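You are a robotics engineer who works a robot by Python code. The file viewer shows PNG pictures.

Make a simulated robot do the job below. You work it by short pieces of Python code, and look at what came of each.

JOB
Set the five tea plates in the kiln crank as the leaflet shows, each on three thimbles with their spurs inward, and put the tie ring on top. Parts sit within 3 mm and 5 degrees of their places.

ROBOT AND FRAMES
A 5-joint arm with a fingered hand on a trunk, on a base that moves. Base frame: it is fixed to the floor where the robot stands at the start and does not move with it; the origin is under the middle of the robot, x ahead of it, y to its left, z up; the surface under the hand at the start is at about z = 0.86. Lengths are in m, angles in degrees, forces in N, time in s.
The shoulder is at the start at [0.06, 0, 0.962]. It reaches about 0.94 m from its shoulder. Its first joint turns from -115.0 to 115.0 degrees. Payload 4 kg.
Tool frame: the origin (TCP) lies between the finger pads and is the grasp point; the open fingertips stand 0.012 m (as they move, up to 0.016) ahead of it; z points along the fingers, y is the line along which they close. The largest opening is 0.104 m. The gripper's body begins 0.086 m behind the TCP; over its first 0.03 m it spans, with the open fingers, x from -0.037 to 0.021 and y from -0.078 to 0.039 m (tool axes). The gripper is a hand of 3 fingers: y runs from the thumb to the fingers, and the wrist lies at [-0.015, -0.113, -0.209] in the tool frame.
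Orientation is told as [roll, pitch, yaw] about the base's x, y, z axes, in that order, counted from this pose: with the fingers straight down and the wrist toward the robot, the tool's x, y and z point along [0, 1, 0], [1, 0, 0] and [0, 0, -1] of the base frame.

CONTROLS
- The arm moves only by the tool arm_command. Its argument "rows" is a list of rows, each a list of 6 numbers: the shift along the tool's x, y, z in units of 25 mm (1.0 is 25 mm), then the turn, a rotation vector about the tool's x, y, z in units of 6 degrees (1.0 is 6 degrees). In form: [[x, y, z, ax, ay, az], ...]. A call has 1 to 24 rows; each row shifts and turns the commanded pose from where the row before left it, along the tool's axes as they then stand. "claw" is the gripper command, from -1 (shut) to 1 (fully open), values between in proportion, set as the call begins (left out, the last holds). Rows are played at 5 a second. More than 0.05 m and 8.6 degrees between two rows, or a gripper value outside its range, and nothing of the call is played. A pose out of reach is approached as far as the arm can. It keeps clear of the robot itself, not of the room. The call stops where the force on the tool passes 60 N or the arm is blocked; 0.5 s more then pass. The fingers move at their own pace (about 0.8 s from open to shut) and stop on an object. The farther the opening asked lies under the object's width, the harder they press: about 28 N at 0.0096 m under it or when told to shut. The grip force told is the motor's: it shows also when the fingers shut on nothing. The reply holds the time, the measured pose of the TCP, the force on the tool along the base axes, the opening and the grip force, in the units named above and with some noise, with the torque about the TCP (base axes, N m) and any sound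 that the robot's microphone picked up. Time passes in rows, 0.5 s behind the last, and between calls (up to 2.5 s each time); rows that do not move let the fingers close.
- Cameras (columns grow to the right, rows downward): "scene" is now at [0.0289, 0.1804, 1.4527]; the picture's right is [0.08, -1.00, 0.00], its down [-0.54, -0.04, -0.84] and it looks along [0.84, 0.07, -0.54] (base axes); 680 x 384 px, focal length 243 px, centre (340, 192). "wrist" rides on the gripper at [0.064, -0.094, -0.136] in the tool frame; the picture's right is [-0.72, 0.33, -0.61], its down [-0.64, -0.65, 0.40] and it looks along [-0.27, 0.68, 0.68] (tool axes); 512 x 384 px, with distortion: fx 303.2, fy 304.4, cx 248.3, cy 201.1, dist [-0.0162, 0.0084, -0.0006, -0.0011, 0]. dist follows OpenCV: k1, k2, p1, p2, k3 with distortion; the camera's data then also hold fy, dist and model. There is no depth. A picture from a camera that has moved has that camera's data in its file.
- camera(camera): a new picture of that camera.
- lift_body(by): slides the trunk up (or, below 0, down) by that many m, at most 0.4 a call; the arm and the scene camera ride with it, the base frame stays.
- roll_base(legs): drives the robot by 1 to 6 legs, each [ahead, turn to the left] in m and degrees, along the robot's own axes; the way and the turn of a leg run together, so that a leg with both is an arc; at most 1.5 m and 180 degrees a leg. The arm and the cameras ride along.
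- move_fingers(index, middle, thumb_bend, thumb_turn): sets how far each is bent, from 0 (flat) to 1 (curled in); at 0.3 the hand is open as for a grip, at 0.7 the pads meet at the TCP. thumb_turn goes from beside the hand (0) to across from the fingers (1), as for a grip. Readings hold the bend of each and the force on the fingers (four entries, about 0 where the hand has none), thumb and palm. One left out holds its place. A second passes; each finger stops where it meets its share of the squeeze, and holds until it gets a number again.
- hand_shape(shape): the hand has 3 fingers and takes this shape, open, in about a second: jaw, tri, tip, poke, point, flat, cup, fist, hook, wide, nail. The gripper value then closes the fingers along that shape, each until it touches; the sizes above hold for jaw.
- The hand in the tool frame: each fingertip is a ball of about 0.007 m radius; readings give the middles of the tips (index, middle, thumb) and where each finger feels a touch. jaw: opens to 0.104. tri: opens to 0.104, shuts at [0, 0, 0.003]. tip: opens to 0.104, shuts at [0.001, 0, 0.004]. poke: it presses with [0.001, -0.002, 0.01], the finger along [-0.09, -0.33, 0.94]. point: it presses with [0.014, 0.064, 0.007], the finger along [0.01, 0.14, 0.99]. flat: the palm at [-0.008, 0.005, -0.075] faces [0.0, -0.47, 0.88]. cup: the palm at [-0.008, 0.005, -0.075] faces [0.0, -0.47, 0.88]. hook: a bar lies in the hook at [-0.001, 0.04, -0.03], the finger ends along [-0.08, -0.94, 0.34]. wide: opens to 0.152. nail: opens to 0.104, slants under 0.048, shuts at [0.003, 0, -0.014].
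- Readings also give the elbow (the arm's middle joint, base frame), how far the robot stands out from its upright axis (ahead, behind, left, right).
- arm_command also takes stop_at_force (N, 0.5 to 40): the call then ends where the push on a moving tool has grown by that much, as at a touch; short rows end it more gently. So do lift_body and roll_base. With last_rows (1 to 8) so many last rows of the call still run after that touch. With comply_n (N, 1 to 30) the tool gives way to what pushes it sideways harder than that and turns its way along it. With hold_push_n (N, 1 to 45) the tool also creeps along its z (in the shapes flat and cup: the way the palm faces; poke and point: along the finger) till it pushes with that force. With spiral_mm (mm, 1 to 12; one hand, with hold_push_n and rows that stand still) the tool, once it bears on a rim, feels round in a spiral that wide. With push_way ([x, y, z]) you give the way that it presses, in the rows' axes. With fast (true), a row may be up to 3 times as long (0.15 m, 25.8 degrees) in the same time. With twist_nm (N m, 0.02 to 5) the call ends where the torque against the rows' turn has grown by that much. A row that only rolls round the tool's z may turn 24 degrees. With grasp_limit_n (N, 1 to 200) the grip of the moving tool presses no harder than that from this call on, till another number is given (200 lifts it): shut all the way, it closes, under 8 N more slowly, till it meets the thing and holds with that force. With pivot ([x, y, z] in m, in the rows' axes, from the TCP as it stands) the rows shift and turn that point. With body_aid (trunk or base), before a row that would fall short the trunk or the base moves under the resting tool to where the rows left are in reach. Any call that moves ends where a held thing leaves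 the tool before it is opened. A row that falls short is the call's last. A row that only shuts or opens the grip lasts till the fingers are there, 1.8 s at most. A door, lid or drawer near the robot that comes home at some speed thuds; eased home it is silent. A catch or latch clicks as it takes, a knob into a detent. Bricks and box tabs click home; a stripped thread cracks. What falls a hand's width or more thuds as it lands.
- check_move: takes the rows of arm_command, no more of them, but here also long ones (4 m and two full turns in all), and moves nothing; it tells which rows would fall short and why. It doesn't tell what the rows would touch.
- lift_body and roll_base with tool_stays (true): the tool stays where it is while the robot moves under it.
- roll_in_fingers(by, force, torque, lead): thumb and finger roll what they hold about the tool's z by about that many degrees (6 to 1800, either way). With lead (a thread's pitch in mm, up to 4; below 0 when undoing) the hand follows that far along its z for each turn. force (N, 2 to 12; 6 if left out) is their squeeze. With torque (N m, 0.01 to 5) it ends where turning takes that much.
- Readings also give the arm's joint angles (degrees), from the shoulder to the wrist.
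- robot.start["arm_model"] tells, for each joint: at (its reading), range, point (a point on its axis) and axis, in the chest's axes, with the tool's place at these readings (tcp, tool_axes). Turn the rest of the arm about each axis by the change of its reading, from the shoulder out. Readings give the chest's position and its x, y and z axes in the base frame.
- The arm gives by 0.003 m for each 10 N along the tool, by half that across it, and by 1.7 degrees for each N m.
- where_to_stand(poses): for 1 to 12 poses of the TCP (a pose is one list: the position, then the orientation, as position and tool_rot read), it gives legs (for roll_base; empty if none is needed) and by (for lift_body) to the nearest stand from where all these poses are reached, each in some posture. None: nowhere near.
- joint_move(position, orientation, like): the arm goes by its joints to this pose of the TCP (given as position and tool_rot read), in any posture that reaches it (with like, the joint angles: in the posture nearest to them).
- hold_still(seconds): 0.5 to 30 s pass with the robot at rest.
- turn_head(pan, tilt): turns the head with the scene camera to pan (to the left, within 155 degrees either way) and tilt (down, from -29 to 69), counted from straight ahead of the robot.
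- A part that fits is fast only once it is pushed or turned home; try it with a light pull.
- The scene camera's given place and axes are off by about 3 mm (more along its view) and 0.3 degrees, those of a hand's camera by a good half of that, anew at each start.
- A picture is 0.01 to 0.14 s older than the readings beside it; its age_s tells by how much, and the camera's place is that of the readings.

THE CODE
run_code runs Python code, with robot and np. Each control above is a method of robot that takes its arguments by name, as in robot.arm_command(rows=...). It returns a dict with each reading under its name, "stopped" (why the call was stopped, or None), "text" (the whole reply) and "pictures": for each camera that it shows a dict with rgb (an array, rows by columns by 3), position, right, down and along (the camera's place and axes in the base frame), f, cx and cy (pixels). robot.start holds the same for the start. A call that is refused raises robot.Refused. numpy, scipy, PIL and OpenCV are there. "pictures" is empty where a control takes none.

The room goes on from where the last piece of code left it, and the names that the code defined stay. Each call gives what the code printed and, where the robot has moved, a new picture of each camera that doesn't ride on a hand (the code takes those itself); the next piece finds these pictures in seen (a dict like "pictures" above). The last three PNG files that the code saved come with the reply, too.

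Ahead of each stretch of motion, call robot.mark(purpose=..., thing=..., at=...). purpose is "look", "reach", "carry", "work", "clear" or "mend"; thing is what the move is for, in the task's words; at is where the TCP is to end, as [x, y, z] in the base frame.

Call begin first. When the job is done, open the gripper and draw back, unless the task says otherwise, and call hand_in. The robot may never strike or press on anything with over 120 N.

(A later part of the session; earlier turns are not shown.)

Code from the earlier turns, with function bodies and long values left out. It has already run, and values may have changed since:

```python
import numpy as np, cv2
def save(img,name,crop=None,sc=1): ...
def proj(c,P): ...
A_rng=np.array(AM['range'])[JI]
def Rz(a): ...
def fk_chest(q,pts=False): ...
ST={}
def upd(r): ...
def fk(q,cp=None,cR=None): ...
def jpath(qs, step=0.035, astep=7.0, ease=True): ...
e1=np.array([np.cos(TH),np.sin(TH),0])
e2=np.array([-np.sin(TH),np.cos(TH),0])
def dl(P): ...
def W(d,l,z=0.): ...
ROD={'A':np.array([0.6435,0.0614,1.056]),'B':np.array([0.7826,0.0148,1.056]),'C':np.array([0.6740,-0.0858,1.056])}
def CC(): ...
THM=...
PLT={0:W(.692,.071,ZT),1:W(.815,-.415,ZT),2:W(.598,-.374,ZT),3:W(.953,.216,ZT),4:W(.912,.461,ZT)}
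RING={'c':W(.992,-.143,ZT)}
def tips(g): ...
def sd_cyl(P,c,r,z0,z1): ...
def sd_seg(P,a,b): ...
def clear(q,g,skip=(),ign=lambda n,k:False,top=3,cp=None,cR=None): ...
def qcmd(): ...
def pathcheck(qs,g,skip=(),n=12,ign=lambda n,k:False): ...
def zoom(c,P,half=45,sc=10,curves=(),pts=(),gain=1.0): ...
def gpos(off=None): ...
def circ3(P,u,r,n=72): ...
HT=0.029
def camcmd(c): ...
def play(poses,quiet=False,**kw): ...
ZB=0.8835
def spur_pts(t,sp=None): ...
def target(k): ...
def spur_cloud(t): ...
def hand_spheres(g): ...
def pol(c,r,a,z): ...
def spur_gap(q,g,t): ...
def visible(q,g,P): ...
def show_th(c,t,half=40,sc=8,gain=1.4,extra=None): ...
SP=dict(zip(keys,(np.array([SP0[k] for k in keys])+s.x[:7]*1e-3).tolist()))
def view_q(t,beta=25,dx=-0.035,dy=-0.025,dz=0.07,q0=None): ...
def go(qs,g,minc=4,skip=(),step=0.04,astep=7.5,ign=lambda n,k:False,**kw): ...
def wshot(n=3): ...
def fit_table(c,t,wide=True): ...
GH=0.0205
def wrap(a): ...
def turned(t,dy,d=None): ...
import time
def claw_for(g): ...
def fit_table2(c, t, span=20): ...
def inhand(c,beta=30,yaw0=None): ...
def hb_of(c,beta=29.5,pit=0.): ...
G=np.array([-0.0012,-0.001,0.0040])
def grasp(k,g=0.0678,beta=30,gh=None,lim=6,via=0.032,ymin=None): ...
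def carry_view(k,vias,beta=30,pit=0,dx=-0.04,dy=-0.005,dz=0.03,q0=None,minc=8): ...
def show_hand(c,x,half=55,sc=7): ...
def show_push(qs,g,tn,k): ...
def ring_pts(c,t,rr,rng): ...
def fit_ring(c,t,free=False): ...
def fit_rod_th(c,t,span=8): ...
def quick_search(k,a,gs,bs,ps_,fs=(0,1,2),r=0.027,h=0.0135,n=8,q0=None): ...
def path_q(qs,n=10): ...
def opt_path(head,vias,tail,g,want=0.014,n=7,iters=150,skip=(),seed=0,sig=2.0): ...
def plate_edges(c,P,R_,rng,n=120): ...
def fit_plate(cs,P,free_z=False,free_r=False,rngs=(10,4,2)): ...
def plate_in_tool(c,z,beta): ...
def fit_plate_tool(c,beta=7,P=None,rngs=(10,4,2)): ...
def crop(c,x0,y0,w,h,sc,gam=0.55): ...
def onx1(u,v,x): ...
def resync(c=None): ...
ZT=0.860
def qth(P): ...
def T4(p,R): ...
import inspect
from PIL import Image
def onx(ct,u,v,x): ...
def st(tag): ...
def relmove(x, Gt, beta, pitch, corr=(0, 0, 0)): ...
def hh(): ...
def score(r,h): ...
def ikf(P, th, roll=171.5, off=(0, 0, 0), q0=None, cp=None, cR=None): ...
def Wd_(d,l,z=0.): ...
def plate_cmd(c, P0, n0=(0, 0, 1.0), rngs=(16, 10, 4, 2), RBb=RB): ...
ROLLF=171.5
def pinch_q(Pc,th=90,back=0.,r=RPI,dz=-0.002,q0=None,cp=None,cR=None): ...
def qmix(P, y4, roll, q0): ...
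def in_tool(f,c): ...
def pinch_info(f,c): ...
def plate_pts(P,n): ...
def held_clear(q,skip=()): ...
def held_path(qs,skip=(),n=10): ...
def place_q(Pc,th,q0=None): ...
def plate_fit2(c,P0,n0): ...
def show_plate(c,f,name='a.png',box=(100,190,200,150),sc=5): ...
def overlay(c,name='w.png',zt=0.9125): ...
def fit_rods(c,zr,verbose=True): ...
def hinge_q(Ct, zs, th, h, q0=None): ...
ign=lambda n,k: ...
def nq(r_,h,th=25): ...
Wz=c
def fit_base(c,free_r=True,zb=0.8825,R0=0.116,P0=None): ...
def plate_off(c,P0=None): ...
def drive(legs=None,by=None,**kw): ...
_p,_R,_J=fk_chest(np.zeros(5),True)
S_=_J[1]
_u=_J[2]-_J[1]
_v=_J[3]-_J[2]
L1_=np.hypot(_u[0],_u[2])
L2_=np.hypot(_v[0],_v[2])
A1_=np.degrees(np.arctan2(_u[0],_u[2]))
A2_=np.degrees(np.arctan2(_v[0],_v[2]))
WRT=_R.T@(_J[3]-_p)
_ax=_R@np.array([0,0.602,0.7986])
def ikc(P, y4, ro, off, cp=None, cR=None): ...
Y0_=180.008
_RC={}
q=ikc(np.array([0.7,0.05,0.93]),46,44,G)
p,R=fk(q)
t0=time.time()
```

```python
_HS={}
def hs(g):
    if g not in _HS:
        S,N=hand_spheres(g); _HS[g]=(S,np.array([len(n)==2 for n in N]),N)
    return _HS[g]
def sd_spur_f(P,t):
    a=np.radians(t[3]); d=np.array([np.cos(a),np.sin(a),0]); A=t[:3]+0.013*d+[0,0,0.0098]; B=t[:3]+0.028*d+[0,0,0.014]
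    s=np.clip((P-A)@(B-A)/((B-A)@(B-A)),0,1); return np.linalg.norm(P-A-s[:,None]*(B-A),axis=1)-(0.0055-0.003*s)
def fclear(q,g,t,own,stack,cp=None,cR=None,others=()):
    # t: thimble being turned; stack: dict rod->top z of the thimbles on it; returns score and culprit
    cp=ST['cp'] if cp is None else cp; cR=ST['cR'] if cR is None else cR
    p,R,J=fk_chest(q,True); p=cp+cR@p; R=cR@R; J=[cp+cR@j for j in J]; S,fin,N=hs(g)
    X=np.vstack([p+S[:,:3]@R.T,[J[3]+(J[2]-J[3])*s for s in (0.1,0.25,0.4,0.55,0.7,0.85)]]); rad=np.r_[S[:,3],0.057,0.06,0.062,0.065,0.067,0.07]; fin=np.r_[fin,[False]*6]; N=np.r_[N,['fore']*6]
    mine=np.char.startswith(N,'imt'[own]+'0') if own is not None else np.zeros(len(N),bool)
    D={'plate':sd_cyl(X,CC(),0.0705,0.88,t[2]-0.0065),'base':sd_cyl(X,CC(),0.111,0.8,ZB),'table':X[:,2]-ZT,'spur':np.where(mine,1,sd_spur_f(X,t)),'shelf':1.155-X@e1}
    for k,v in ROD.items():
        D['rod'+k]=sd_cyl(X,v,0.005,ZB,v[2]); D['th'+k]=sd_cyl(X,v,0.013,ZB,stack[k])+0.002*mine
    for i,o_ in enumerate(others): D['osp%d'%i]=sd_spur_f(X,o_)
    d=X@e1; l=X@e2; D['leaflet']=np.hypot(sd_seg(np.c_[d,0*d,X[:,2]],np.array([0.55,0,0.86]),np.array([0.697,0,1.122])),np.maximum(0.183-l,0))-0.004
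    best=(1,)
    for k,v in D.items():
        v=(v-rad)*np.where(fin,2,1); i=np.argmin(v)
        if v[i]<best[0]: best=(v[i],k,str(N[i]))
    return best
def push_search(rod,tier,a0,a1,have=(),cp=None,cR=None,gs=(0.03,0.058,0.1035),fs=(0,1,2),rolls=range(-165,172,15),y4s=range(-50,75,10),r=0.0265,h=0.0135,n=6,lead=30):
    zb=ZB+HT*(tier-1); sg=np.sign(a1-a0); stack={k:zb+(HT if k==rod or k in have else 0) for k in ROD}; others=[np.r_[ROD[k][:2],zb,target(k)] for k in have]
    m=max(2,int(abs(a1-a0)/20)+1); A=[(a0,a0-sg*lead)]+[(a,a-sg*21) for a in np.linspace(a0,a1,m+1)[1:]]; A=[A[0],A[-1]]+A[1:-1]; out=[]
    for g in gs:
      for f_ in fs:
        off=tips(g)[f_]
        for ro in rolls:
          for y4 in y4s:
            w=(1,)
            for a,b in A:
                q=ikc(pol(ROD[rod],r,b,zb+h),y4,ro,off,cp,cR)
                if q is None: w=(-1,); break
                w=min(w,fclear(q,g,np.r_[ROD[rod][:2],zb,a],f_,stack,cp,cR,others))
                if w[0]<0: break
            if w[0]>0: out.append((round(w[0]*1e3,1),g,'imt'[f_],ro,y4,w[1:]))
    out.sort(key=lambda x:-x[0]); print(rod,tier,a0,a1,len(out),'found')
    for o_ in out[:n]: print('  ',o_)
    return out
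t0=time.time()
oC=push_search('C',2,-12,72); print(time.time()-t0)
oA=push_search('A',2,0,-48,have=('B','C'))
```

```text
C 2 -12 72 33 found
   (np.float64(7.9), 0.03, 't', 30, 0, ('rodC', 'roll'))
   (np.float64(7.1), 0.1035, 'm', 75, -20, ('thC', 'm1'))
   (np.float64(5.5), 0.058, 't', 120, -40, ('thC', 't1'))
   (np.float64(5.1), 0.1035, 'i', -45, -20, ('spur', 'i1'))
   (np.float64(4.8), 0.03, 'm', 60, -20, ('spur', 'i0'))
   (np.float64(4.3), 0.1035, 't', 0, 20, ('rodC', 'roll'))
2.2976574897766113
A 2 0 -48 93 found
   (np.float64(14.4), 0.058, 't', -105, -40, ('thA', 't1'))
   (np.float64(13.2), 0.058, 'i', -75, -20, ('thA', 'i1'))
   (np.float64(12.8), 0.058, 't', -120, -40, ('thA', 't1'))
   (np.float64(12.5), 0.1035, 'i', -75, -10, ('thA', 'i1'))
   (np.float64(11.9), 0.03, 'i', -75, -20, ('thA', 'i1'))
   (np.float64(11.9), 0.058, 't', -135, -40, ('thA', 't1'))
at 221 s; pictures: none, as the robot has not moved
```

```python
def tclear(q,g,t,own,k,cp=None,cR=None):
    cp=ST['cp'] if cp is None else cp; cR=ST['cR'] if cR is None else cR
    p,R,J=fk_chest(q,True); p=cp+cR@p; R=cR@R; J=[cp+cR@j for j in J]; S,fin,N=hs(g)
    X=np.vstack([p+S[:,:3]@R.T,[J[3]+(J[2]-J[3])*s for s in (0.1,0.25,0.4,0.55,0.7,0.85)]]); rad=np.r_[S[:,3],0.057,0.06,0.062,0.065,0.067,0.07]; fin=np.r_[fin,[False]*6]; N=np.r_[N,['fore']*6]
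    mine=np.char.startswith(N,'imt'[own]+'0') if own is not None else np.zeros(len(N),bool)
    D={'table':X[:,2]-ZT+0.002*mine,'spur':np.where(mine,1,sd_spur_f(X,t)),'own':sd_cyl(X,t,0.013,ZT,ZT+HT)+0.001*mine,'shelf':1.155-X@e1}
    for kk,v in ROD.items(): D['rod'+kk]=sd_cyl(X,v,0.005,ZB,v[2])
    for kk,v in THM.items():
        if kk!=k and np.hypot(*(v[:2]-t[:2]))<0.25: D['th%d'%kk]=sd_cyl(X,v,0.013,v[2],v[2]+HT); D['sp%d'%kk]=sd_spur_f(X,v)
    for kk,v in PLT.items(): D['pl%d'%kk]=sd_cyl(X,v,0.07,v[2],v[2]+0.019)
    for kk,v in RING.items(): D['ring']=sd_cyl(X,v,0.108,v[2],v[2]+0.013)
    d=X@e1; l=X@e2; D['leaflet']=np.hypot(sd_seg(np.c_[d,0*d,X[:,2]],np.array([0.55,0,0.86]),np.array([0.697,0,1.122])),np.maximum(0.183-l,0))-0.004
    best=(1,)
    for kk,v in D.items():
        v=(v-rad)*np.where(fin,2,1); i=np.argmin(v)
        if v[i]<best[0]: best=(v[i],kk,str(N[i]))
    return best
def table_search(k,dy,cp=None,cR=None,gs=(0.03,0.058,0.08,0.1035),fs=(0,1,2),rolls=range(-45,106,15),y4s=range(10,66,5),r=0.0265,h=0.0135,n=6,ref=(44,46)):
    t=THM[k]; sg=np.sign(dy); m=max(2,int(abs(dy)/20)+1); A=[(t,t[3]-sg*32)]+[(turned(t,a),t[3]+a-sg*21) for a in np.linspace(0,dy,m+1)[1:]]; A=[A[0],A[-1]]+A[1:-1]; out=[]
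    for g in gs:
      for f_ in fs:
        off=tips(g)[f_]
        for ro in rolls:
          for y4 in y4s:
            w=(1,)
            for tt,b in A:
                q=ikc(pol(tt,r,b,tt[2]+h),y4,ro,off,cp,cR)
                if q is None: w=(-1,); break
                w=min(w,tclear(q,g,tt,f_,k,cp,cR))
                if w[0]<0: break
            if w[0]>0: out.append((round(float(w[0])*1e3,1),g,'imt'[f_],ro,y4,w[1:]))
    out.sort(key=lambda x:-(min(x[0],11)-0.03*abs(x[3]-ref[0])-0.05*abs(x[4]-ref[1]))); print(k,dy,len(out),'found')
    for o_ in out[:n]: print('  ',o_)
    return out
def hyaw(P,cp=None,cR=None,ro=44.,y4=46.):
    q=ikc(np.array(P,float),y4,ro,G,cp,cR)
    if q is None: return None
    R=fk(q,cp,cR)[1]; return np.degrees(np.arctan2(R[1,1],R[0,1]))
def stand_at(d,l,z,head=11.5):
    cR=Rz(head); return W(d,l,z)-0.06*cR[:,0],cR
print(dl(ST['cp']+0.06*ST['cR'][:,0]),{k:np.round(v,3).tolist() for k,v in THM.items()})
near=stand_at(0.29,-0.024,1.2)
for k,st_ in ((0,(None,None)),(2,near),(3,near),(5,near)):
    y0=hyaw(THM[k][:3]+[0,0,GH],*st_)
    print(k,y0,{rod+nm:(None if y0 is None or hyaw(np.r_[ROD[rod][:2],0.933],*s2) is None else round(wrap(target(rod)-(THM[k][3]+hyaw(np.r_[ROD[rod][:2],0.933],*s2)-y0)))) for rod in 'ABC' for nm,s2 in (('b',(None,None)),('n',near))})
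o0=table_search(0,88); o0=table_search(0,-48)
```

```text
[ 0.14  -0.025  1.301] {0: [0.52, 0.196, 0.86, 19.8], 2: [0.945, 0.258, 0.86, 188.0], 3: [1.022, 0.271, 0.86, 11.8], 5: [1.091, -0.141, 0.86, -22.0], 7: [1.014, 0.503, 0.86, -28.2], 8: [0.986, 0.574, 0.86, 26.8], 9: [0.947, 0.619, 0.86, 111.8], 10: [0.975, 0.69, 0.86, -73.2], 11: [0.936, 0.754, 0.86, -93.2], 12: [0.942, 0.808, 0.86, 186.8], 13: [0.794, 0.782, 0.86, 121.8], 6: [0.783, 0.018, 0.884, 193.3], 4: [0.672, -0.083, 0.884, 73.3], 1: [0.642, 0.064, 0.884, -48.5], 14: [0.721, 0.42, 0.86, 16.836]}
0 -11.740973741832622 {'Ab': -49, 'An': None, 'Bb': -164, 'Bn': -160, 'Cb': 87, 'Cn': None}
2 -17.980145027263315 {'Ab': 137, 'An': None, 'Bb': 22, 'Bn': 26, 'Cb': -87, 'Cn': None}
3 -18.61906939118975 {'Ab': -48, 'An': None, 'Bb': -163, 'Bn': -158, 'Cb': 88, 'Cn': None}
5 -48.712484986225064 {'Ab': -44, 'An': None, 'Bb': -159, 'Bn': -155, 'Cb': 92, 'Cn': None}
0 88 55 found
   (11.8, 0.1035, 't', 0, 50, ('spur', 't1'))
   (10.0, 0.1035, 't', 0, 55, ('own', 't1'))
   (6.4, 0.1035, 't', 15, 50, ('own', 't1'))
   (7.3, 0.1035, 't', 0, 60, ('own', 't1'))
   (5.9, 0.08, 't', 0, 50, ('own', 't1'))
   (4.6, 0.1035, 't', 15, 55, ('own', 't1'))
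0 -48 134 found
   (12.3, 0.1035, 't', 0, 50, ('own', 't1'))
   (10.1, 0.1035, 't', 0, 55, ('own', 't1'))
   (9.3, 0.1035, 't', 15, 50, ('spur', 't1'))
   (9.4, 0.058, 'm', 15, 40, ('spur', 'm1'))
   (9.5, 0.058, 'm', 15, 35, ('spur', 'm1'))
   (9.6, 0.058, 'm', 15, 30, ('spur', 'm1'))
at 221 s; pictures: none, as the robot has not moved
```

```python
robot.mark(purpose='clear',thing='tea plate',at=[0.66,0.0,0.96])
g=0.058; fm=(tips(g)[0]+tips(g)[1])/2; P0=gpos(fm); q0=qcmd()
qs=[ikf(P0+np.array(dp),th,ROLLF,fm,q0)[0] for dp,th in (([0.002,0,0.003],25),([0.002,0,0.012],25),([-0.008,0,0.028],28),([-0.03,-0.002,0.04],34))]
r=go(qs,g,minc=8,ign=ign,step=0.015); 
c=wshot(4); f,e=plate_off(c); overlay(c)
t=THM[0]; TO=tips(0.1035)[2]
q_s=ikc(pol(t,0.0265,t[3]-34,t[2]+0.0135),50,0,TO); q_v=ikc(pol(t,0.0265,t[3]-34,t[2]+0.075)+[-0.035,-0.02,0],50,0,TO)
qa=ikc(W(0.585,-0.125,0.975),10,168,G); qb=ikc(W(0.53,-0.085,0.985),25,125,G); qc=ikc(W(0.525,-0.0,0.975),42,50,G)
print(qa,qb,qc,q_v); print(pathcheck([qcmd(),qa,qb,qc,q_v],0.058),pathcheck([qcmd(),qa,qb,qc,q_v],0.1035),visible(q_v,0.1035,t[:3]+[0,0,0.02]))
```

```text
clear [(16.2, 'base', 'i0'), (20.2, 'rodA', 'roll'), (21.7, 'sp1', 'm0'), (29.5, 'th1', 'm1')]
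t 222.2 p [0.6534, 0.0061, 0.9693] rot [-0.4, 34.5, -170.2] F [0.2, -0.1, 0.3] gap 0.058 grip 0.0 stop None
plate [ 6.984e-01 -8.000e-04  9.041e-01] tilt 0.4 (179, 0.003) base [-1.1 -0.8] 0.1102 96 OFF [0.3 0.5]
[ 11.71082786  40.26453608 124.86779795   4.87566597 168.        ] [ 11.91291469  38.63759014 143.8363522  -27.46594234 125.        ] [  1.73617911  44.48394668 146.23784902 -52.7137957   50.        ] [-10.48256689  51.18216291 132.37663604 -53.55079895   0.        ]
[(31.3, 'rodA', 'palm'), (38.0, 'pl2', 'i0'), (43.5, 'th0', 't0'), (44.8, 'sp0', 't0')] [(31.3, 'rodA', 'palm'), (33.2, 'pl2', 'i0'), (40.3, 'base', 'm0'), (41.1, 'th0', 't0')] 0.02343015655983784
at 222 s; pictures: scene, w.png
```

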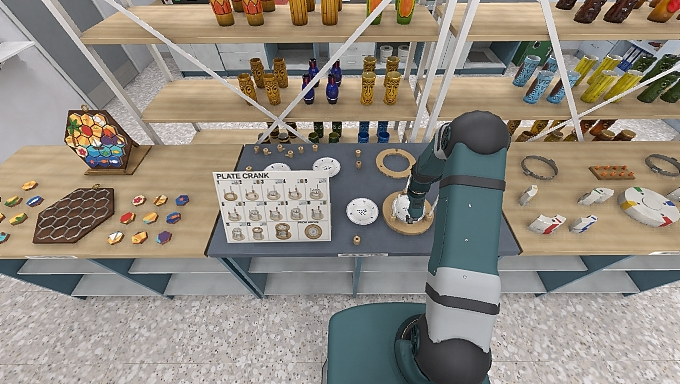

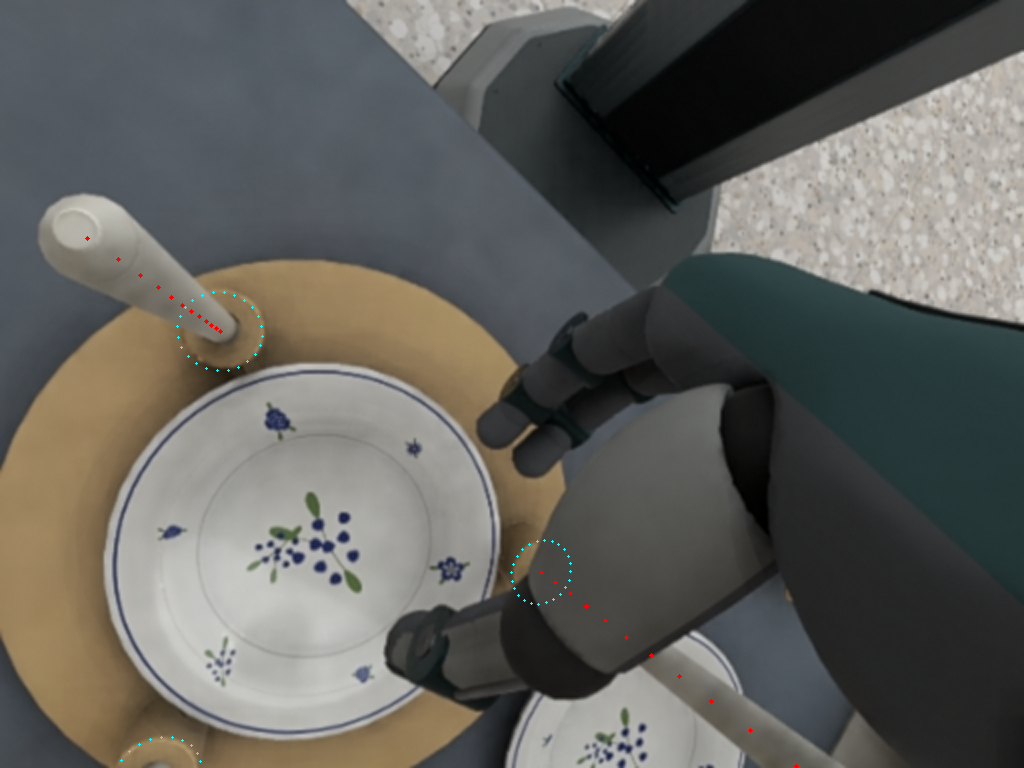

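```python
def spur_edges(t):
    V=spur_pts(t); return [np.linspace(V[i],V[i+3],12) for i in range(3)]
def show_spur(c,t,off=(0,0),half=24,sc=18,gain=1.8):
    cc=camcmd(c); t=np.array(t,float); t[:2]+=np.array(off)
    return zoom(cc,pol(t,0.012,t[3],t[2]+0.014)[None],half,sc,curves=spur_edges(t)+[circ3(t[:3]+[0,0,HT],np.array([0,0,1.]),0.013,40)],gain=gain)
Wz2=c
Image.fromarray(np.hstack([show_spur(Wz,THM[4],(-0.0012,-0.0009)),show_spur(Wz2,THM[1],(-0.0011,-0.0008))])).save('a.png')
Image.fromarray(np.hstack([show_spur(Wz,THM[6],(-0.0012,-0.0009)),show_spur(Wz2,THM[6],(-0.0011,-0.0008))])).save('b.png')
```

```text
at 222 s; pictures: a.png, b.png
```

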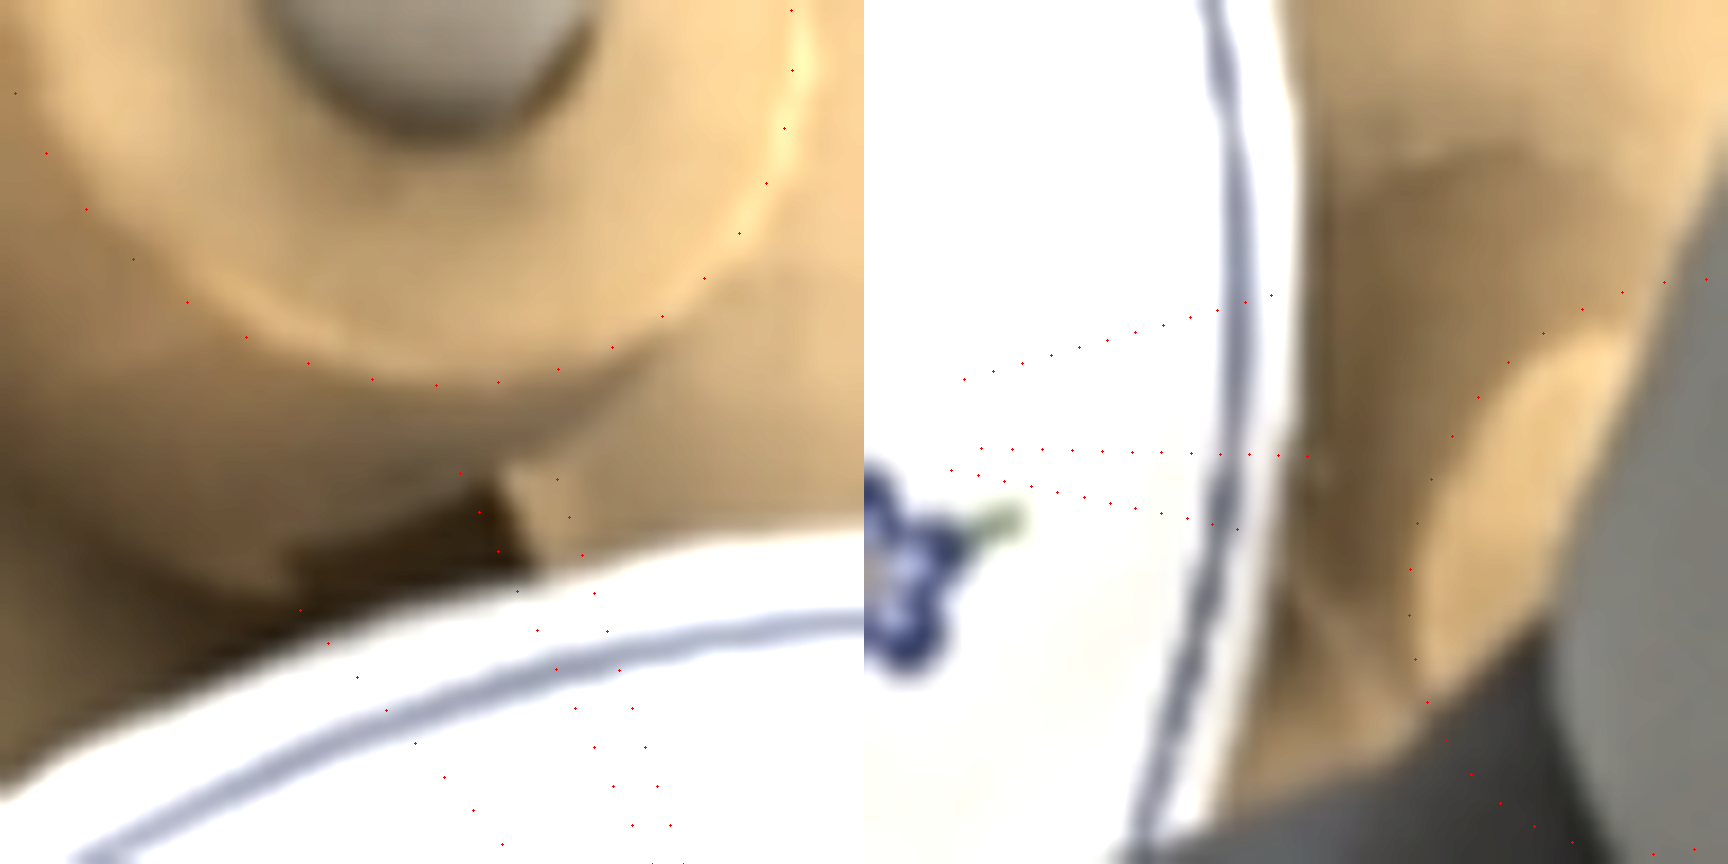

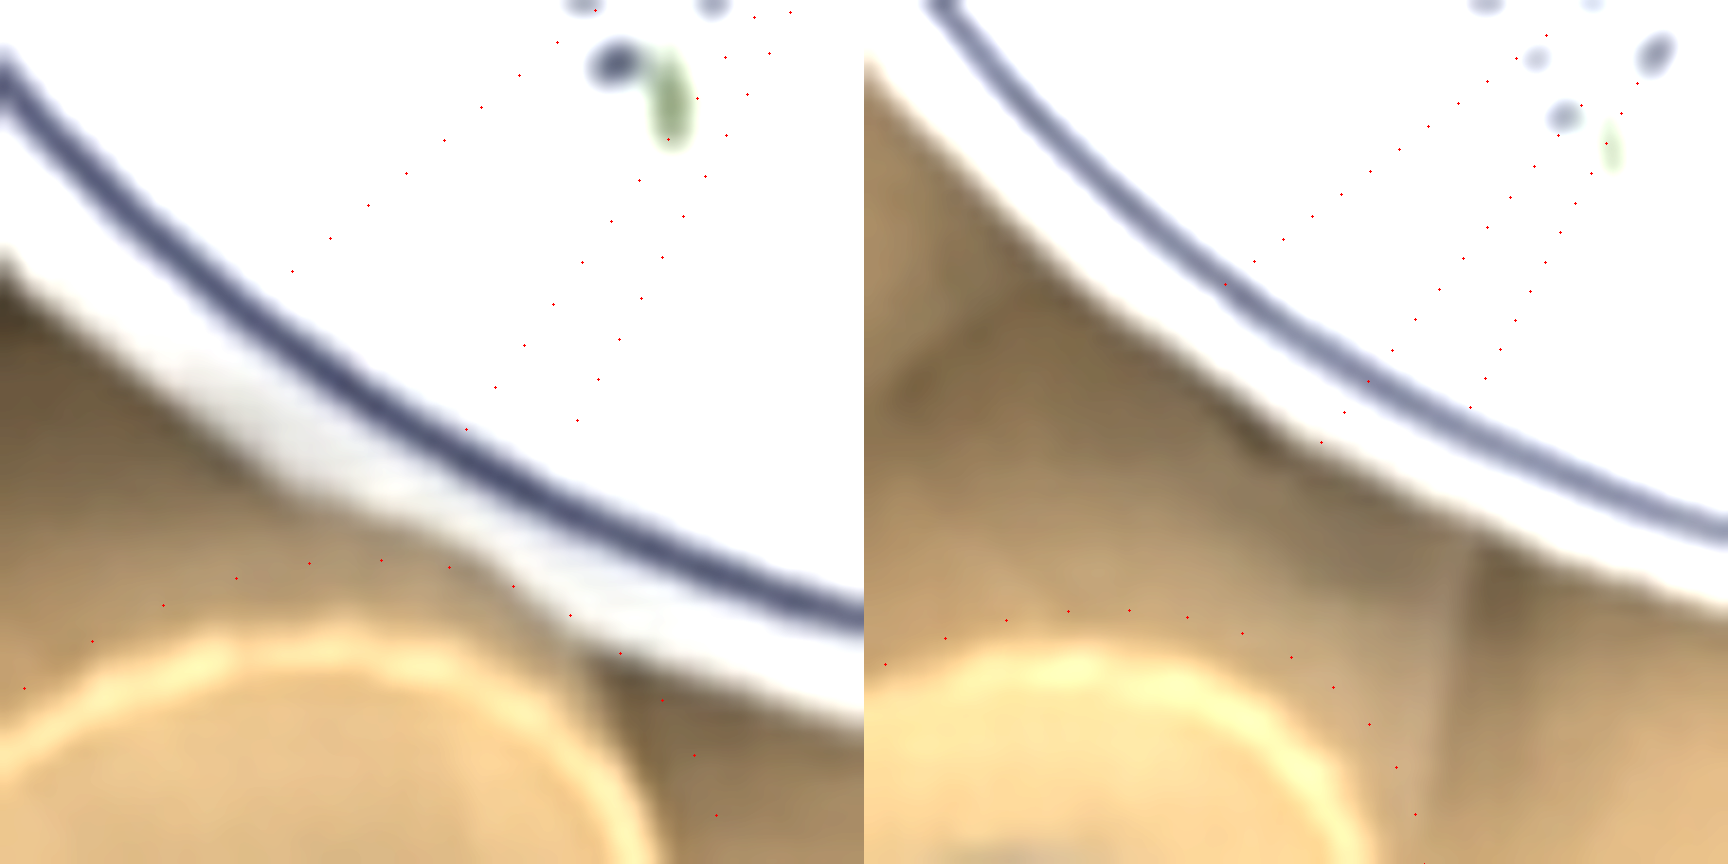

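```python
PLT[2]=np.r_[CC()[:2],0.886]
robot.mark(purpose='reach',thing='thimble',at=list(map(float,fk(q_s)[0])))
r=go([qa,qb,qc,q_v],0.08,minc=15,step=0.035,astep=15,fast=True,claw=1); 
c=wshot(4); print(c['dev']); cc=dict(c); cc.update(camcmd(c)); t2=fit_table2(cc,THM[0]); print(t2)
Image.fromarray(show_th(cc,t2)).save('a.png'); save(c['rgb'],'w.png',sc=2)
```

```text
clear [(31.3, 'rodA', 'palm'), (32.1, 'pl2', 'i0'), (40.5, 'th0', 't0'), (44.3, 'sp1', 'm0')]
t 225.9 p [0.5638, 0.1909, 0.9472] rot [-0.2, -13.2, 22.2] F [0.0, 0.2, 0.8] gap 0.0955 grip 0.0 stop None
[-2.46004651  1.1784775  -2.40627891]
[ 0.51823525  0.19482515  0.86       19.19963624]
at 227 s; pictures: scene, a.png, w.png
```

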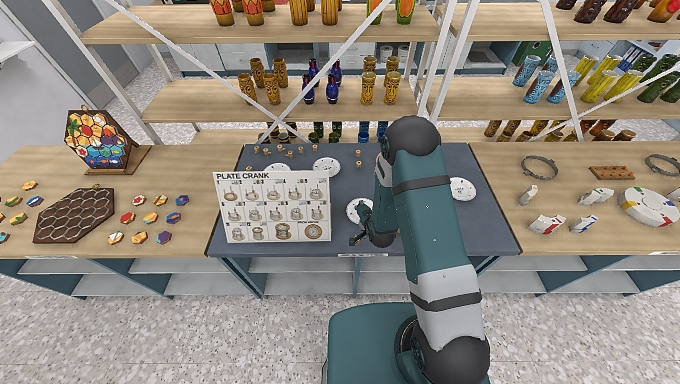

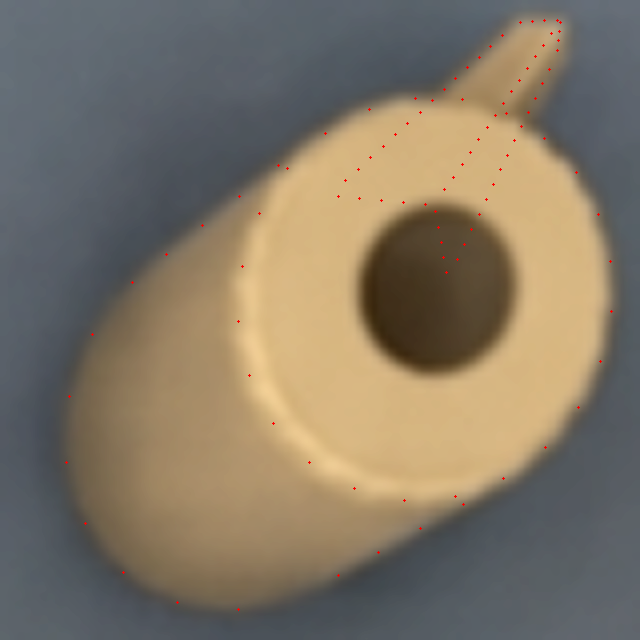

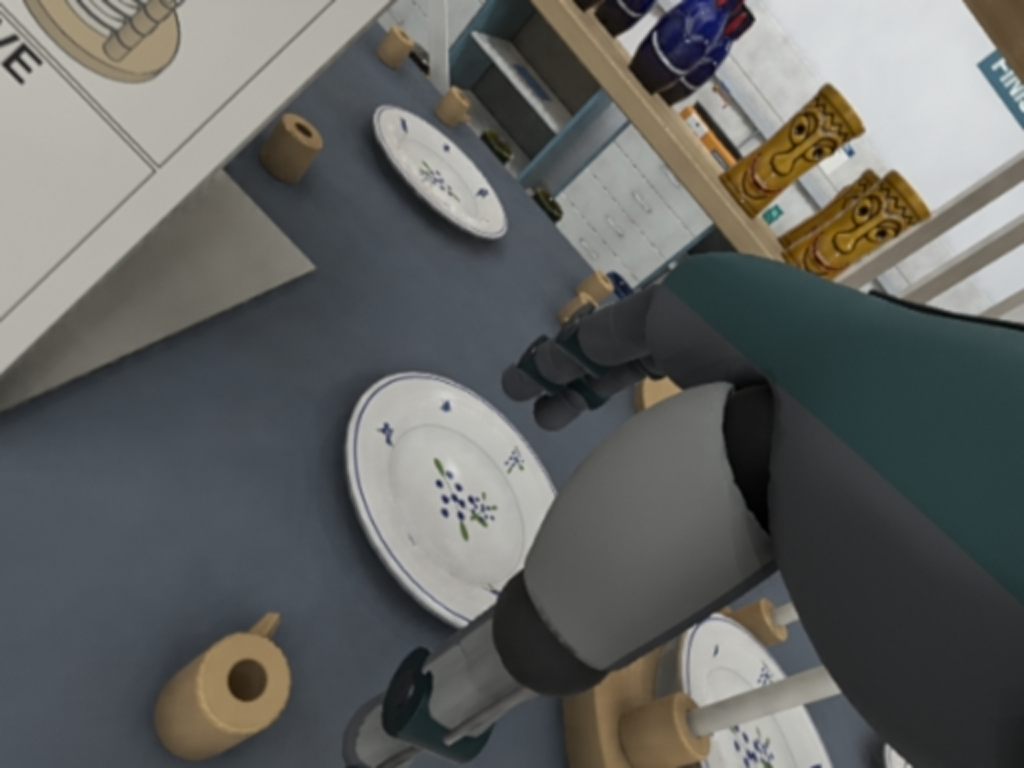

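```python
COR=0.010
def real_th(c,t,span=20):
    cc=dict(c); cc.update(camcmd(c)); cc['position']=c['rep']; return fit_table2(cc,t,span),cc
def arc_qs(t,dy,f_,g,ro,y4,dev=np.zeros(3),r=0.0265,h=0.0135,lead=10,da=9,d=None,co=None):
    sg=np.sign(dy); off=tips(g)[f_]; qq=lambda tt,a:ikc(pol(tt,r,a,tt[2]+h)-dev,y4,ro,off)
    def ca(tt):
        xs=np.arange(45,8,-1.); gp=np.array([spur_gap(ikc(pol(tt,r,tt[3]-sg*x,tt[2]+h),y4,ro,off),g,tt) for x in xs]); i=np.argmax(gp<=0); assert i>0,gp
        return xs[i]+(-gp[i])/(gp[i-1]-gp[i])
    o0=ca(t); t1=turned(t,dy,d); o1=ca(t1); n=max(1,int(np.ceil(abs(dy)/da))); qs=[qq(t,t[3]-sg*(o0+lead)),qq(t,t[3]-sg*(o0-1))]
    for s in list(np.linspace(0,1,n+1)[1:-1])+[1-min(2.5,abs(dy)/n/2)/abs(dy),1]:
        tt=turned(t,dy*s,d); qs.append(qq(tt,tt[3]-sg*(o0+(o1-o0)*s)))
    print('contact offsets',round(o0,1),round(o1,1)); return qs,t1
t2,cc=real_th(c,THM[0]); print(t2); THM[0]=t2; dev=np.array([-1.2,0.6,-2.4])/1e3
qs,t1=arc_qs(t2,72,2,0.1035,0,50,dev); print(t1)
q_above=ikc(fk(qs[0])[0]+fk(qs[0])[1]@TO+[0,0,0.03],50,0,TO)
print(pathcheck([qcmd(),q_above,qs[0]],0.1035))
r=play(jpath([qcmd(),q_above,qs[0]],step=0.02)); st('start'); print(((ST['p']-ST['cmd'][0])*1e3).round(1))
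robot.mark(purpose='work',thing='thimble',at=list(map(float,fk(qs[-1])[0])))
Pe_=fk(qs[-1])[0]+fk(qs[-1])[1]@TO; back=pol([0,0],0.003,t1[3]-90,0)
qo=[ikc(Pe_+back+[0,0,0.006],50,0,TO),ikc(Pe_+back+[0,0,0.028],50,0,TO)]; q_v=ikc(t1[:3]+[-0.012,-0.028,0.062],50,0,TO)
r=play([fk(q) for q in qs[1:]+qs[-1:]]+jpath([qs[-1]]+qo+[q_v],step=0.018)); st('view')
c=wshot(4); print(c['dev']); t2,cc=real_th(c,fit_table(dict(c,position=c['rep']),t1),10); print(t2)
Image.fromarray(show_th(cc,t2)).save('a.png'); save(c['rgb'],'w.png',sc=2)
```

```text
[ 0.51459937  0.1961331   0.86       18.91146643]
contact offsets 20.6 20.5
[ 0.50498009  0.20289076  0.86       90.91146643]
[(5.6, 'sp0', 't0'), (6.4, 'th0', 't1'), (8.9, 'table', 't0'), (16.7, 'pl0', 'm0')]
t 229.9 p [0.594, 0.2125, 0.8887] rot [-0.1, -13.2, 23.0] F [0.5, 1.4, 0.0] gap 0.0955 grip 0.0 stop None
start t 229.9 p [0.594, 0.2125, 0.8887] F [0.5, 1.4, 0.0] Fm None gap 0.0955 ff [0.0, 0.1] 0.1 tips [[5.6, 57.8, 1.2], [-11.2, 59.1, 4.6], [-0.4, -58.2, 1.7]] rel [None, None, None] None
[-0.2  0.2 -2. ]
t 234.0 p [0.5459, 0.1984, 0.9351] rot [-0.1, -13.3, 23.8] F [-0.6, -0.2, 0.8] gap 0.0955 grip 0.0 stop None
view t 234.0 p [0.5459, 0.1984, 0.9351] F [-0.6, -0.2, 0.8] Fm None gap 0.0955 ff [0.1, 0.0] 0.0 tips [[5.6, 57.8, 1.2], [-11.2, 59.1, 4.6], [-0.4, -58.2, 1.7]] rel [None, None, None] None
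[-0.15232449  0.13447579 -2.69479506]
[ 0.50267318  0.20533254  0.86       92.56491798]
at 235 s; pictures: scene, a.png, w.png
```

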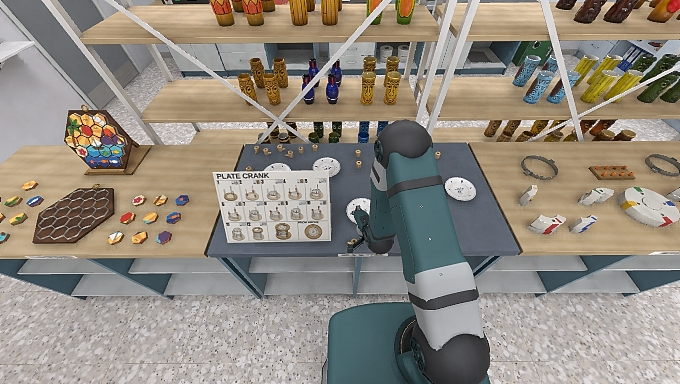

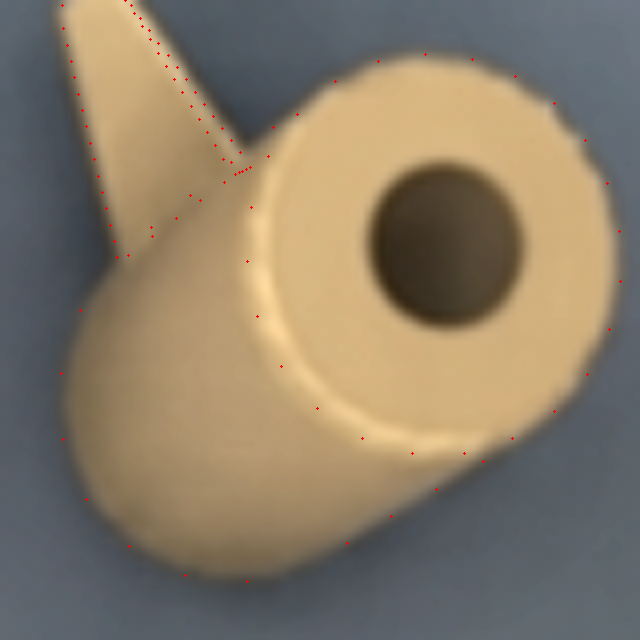

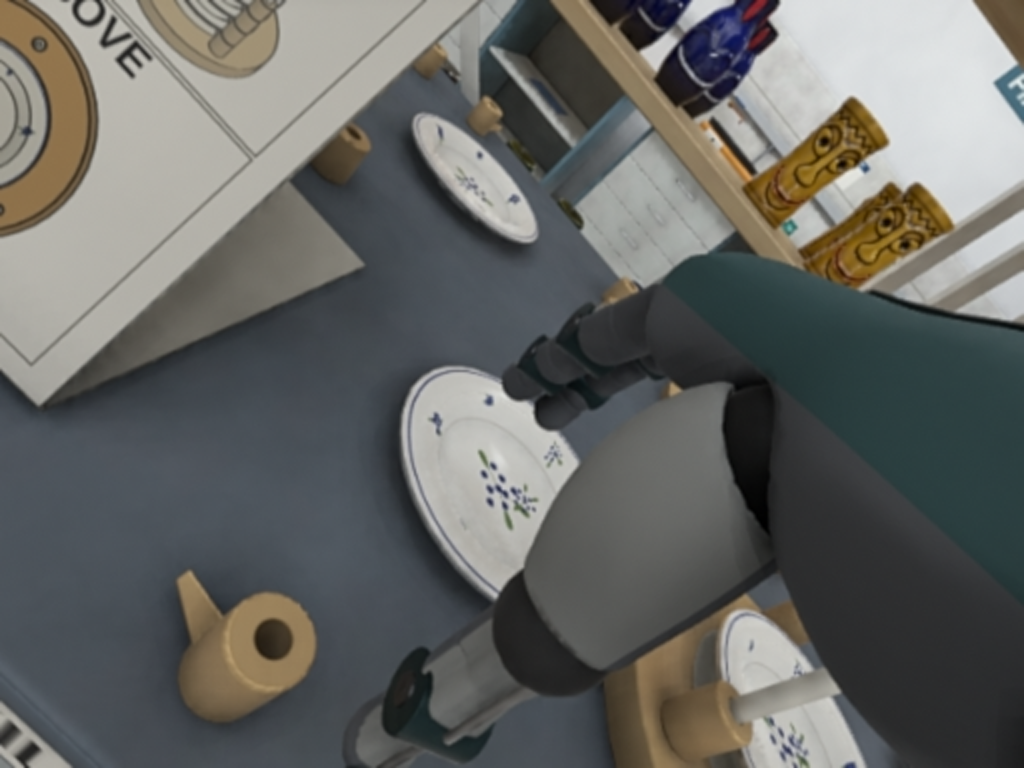

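```python
THM[0]=t2
def need(t,rod,tier,s1=(None,None),s2=(None,None)):
    return wrap(target(rod)-(t[3]+hyaw(np.r_[ROD[rod][:2],ZB+HT*(tier-1)+GH],*s2)-hyaw(t[:3]+[0,0,GH],*s1)))
dy=need(t2,'C',2); dy=need(turned(t2,dy),'C',2)+dy; print(dy)
dev=np.array([-0.2,0.2,-2.3])/1e3
qs,t1=arc_qs(t2,dy-1.0,2,0.1035,0,50,dev,lead=8); print(t1)
Ps=fk(qs[0])[0]+fk(qs[0])[1]@TO; q_above=ikc(Ps+[0,0,0.032],50,0,TO)
Pe_=fk(qs[-1])[0]+fk(qs[-1])[1]@TO; back=pol([0,0],0.003,t1[3]-90,0)
print(pathcheck([qcmd(),q_above,qs[0]],0.1035))
r=play(jpath([qcmd(),q_above,qs[0]],step=0.02)+[fk(q) for q in qs[1:]+qs[-1:]]+[fk(ikc(Pe_+back+[0,0,h],50,0,TO)) for h in (0.006,0.022,0.036)]); st('pushed')
THM[0]=t1
qv=view_q(t1,30,dx=-0.02,dy=-0.012,dz=0.06,q0=np.array([-15,55,135,-55,44.]))
robot.mark(purpose='reach',thing='thimble',at=list(map(float,t1[:3]+[0,0,GH])))
r=go([qv],0.08,minc=5,claw=claw_for(0.0678)); st('view')
c=wshot(4); print(c['dev']); t2,cc=real_th(c,t1,15); print(t2,need(t2,'C',2))
Image.fromarray(show_th(cc,t2,45)).save('a.png'); save(c['rgb'],'w.png',sc=2)
```

```text
16.739954771663093
contact offsets 20.5 20.5
[  0.49997996   0.20483655   0.86       108.30487275]
[(4.2, 'sp0', 't0'), (5.4, 'th0', 't0'), (8.8, 'table', 't0'), (17.7, 'leaflet', 'i2')]
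t 239.8 p [0.555, 0.2618, 0.9244] rot [-0.1, -13.0, 30.2] F [0.7, 0.7, -1.2] gap 0.0955 grip 0.1 stop None
pushed t 239.8 p [0.555, 0.2618, 0.9244] F [0.7, 0.7, -1.2] Fm None gap 0.0955 ff [0.0, 0.0] 0.0 tips [[5.6, 57.8, 1.2], [-11.2, 59.1, 4.6], [-0.4, -58.2, 1.7]] rel [None, None, None] None
clear [(10.4, 'leaflet', 'i2'), (14.5, 'th0', 't0'), (26.9, 'sp0', 't0'), (41.8, 'table', 't0')]
t 242.0 p [0.4876, 0.1863, 0.9225] rot [30.1, -0.1, -11.1] F [-0.1, 0.6, 0.3] gap 0.0655 grip 0.0 stop None
view t 242.0 p [0.4876, 0.1863, 0.9225] F [-0.1, 0.6, 0.3] Fm None gap 0.0655 ff [0.0, 0.0] 0.0 tips [[6.1, 39.1, 4.2], [-11.2, 39.5, 4.8], [-0.7, -40.1, 3.2]] rel [None, None, None] None
[ 0.67909514  0.3707568  -0.90152163]
[  0.50099009   0.20426296   0.86       111.73001676] -2.5502003194586393
at 242 s; pictures: scene, a.png, w.png
```

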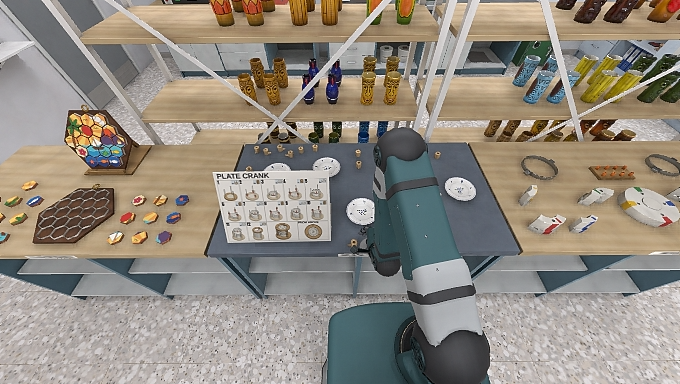

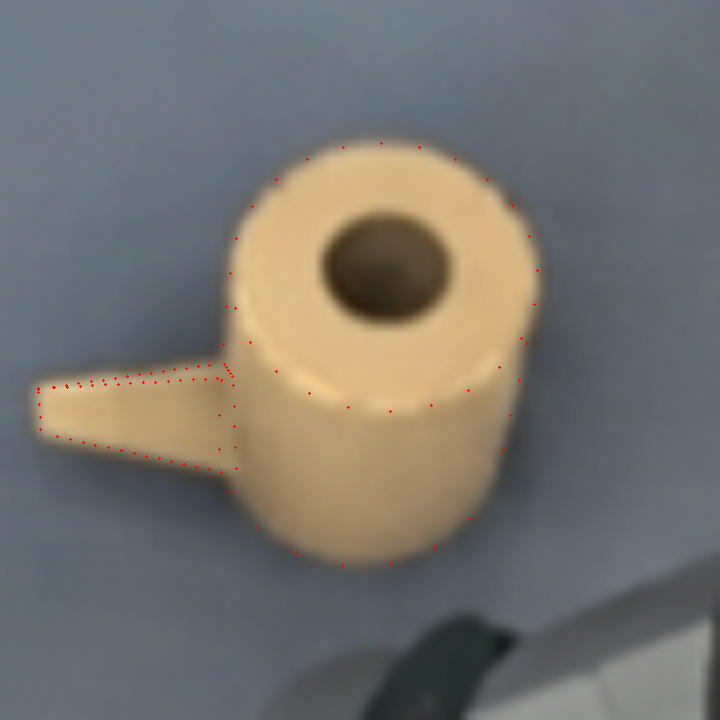

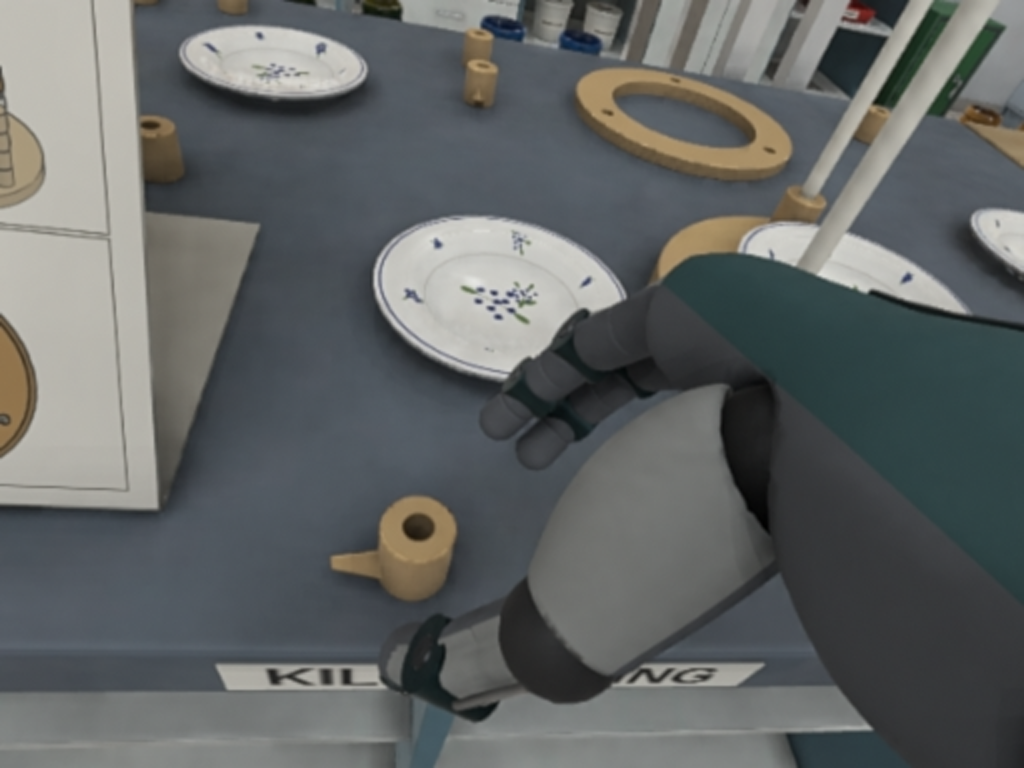

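```python
THM[0]=t2
try:
    rel,cg=grasp(0)
except AssertionError as e:
    import traceback; traceback.print_exc()
st('held'); c=wshot(); x=inhand(c); Image.fromarray(show_hand(c,x)).save('a.png'); print(rel)
```

```text
clear [(8.1, 'table', 'm0'), (18.2, 'th0', 't0'), (25.4, 'sp0', 't0'), (43.0, 'pl0', 'm1')]
at grasp [  0.5017   0.2034   0.86   112.0735] [-0.8  0.6 -2.6]
before closing: x -1.6 y -1.2 up 12.2 [48, 40, 33] [30.4  3.6]
t 245.1 p [0.5009, 0.2028, 0.8842] rot [30.0, -0.1, -9.7] F [0.1, -0.3, -1.5] gap 0.022 grip 4.4 stop None
held t 245.1 p [0.5009, 0.2028, 0.8842] F [0.1, -0.3, -1.5] Fm [-0.14, -0.14, 0.39] gap 0.022 ff [1.8, 0.6] 2.6 tips [[5.3, 16.4, 4.2], [-10.2, 15.0, 4.0], [0.5, -20.4, 3.0]] rel [[-1.2, -4.9, -0.7], [2.1, -6.5, 1.3], [-0.3, 6.3, 0.4]] None
in hand: x 0.8 y -0.3 up 9.8 [56, 40, 24] tilt [30.   3.8]
121.72344048385764
at 245 s; pictures: scene, a.png
```

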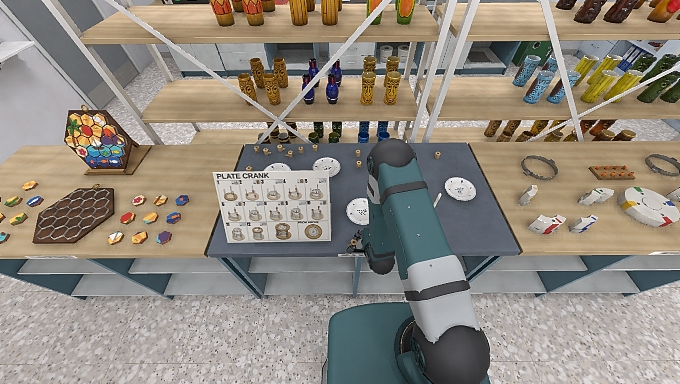

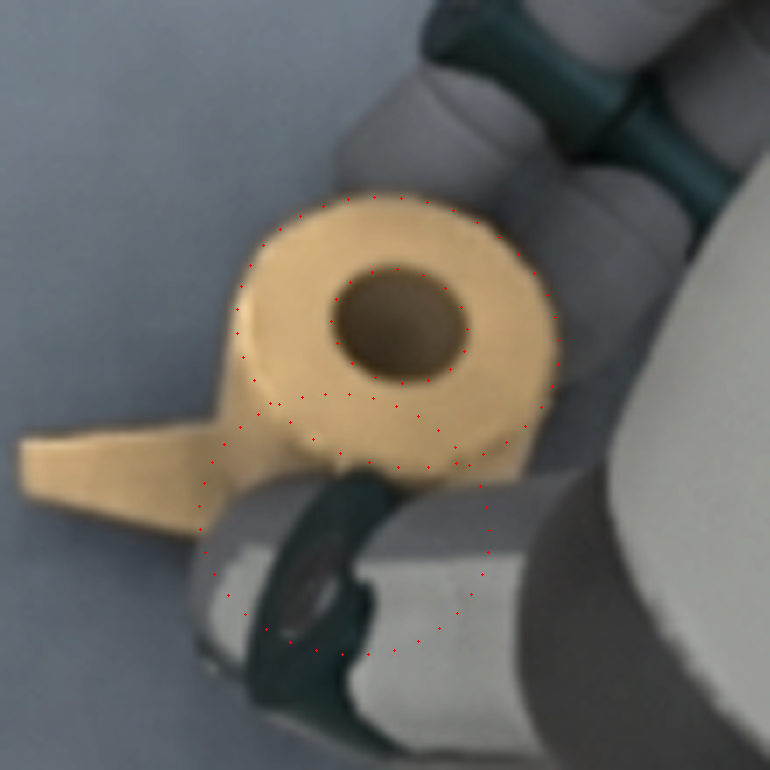

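```python
t3,cc=real_th(c,t2,8); hy=np.degrees(np.arctan2(ST['cmd'][1][1,1],ST['cmd'][1][0,1])); print(t3,t3[3]-hy)
try:
    Wd,a,b=carry_view('C',[W(0.565,0.075,0.96),W(0.605,0.02,1.065),W(0.615,-0.10,1.09)],q0=np.array([20,30,130,-25,44.]))
    st('over'); HB,x=hb_of(Wd); print(HB,Wd['dev'])
    cc=camcmd(Wd); print(proj(cc,ROD['C'])); Image.fromarray(zoom(cc,ROD['C'][None],25,16,pts=[ROD['C'][None]])).save('a.png'); print(cc['zo']); Image.fromarray(show_hand(Wd,x)).save('b.png')
except AssertionError:
    traceback.print_exc()
```

```text
[  0.4996084    0.20475451   0.86       111.02722591] 120.67717236017641
clear [(10.7, 'table', 'm0'), (36.7, 'rodA', 'm0'), (48.4, 'rodC', 'm0'), (55.9, 'pl0', 'm1')]
t 248.5 p [0.641, -0.1083, 1.1107] rot [30.2, -0.2, -50.4] F [-0.4, -0.3, -0.1] gap 0.0193 grip 5.8 stop None
over t 248.5 p [0.641, -0.1083, 1.1107] F [-0.4, -0.3, -0.1] Fm None gap 0.0193 ff [3.3, 1.6] 4.8 tips [[5.3, 16.4, 4.2], [-10.2, 15.0, 4.0], [-0.3, -18.7, 3.0]] rel [[0.1, -4.1, -0.7], [1.5, -4.7, 1.0], [0.3, 5.4, 0.3]] None
in hand: x 0.7 y 0.6 up 9.3 [56, 40, 23] tilt [28.4  4.5]
  centre y by thumb 0.8
[-0.01018725 -0.00044533  0.02152274] [ 0.50697557  0.17781128 -1.80152163]
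[[174.796409   277.76775401]]
(149, 252, 16)
at 249 s; pictures: scene, a.png, b.png
```

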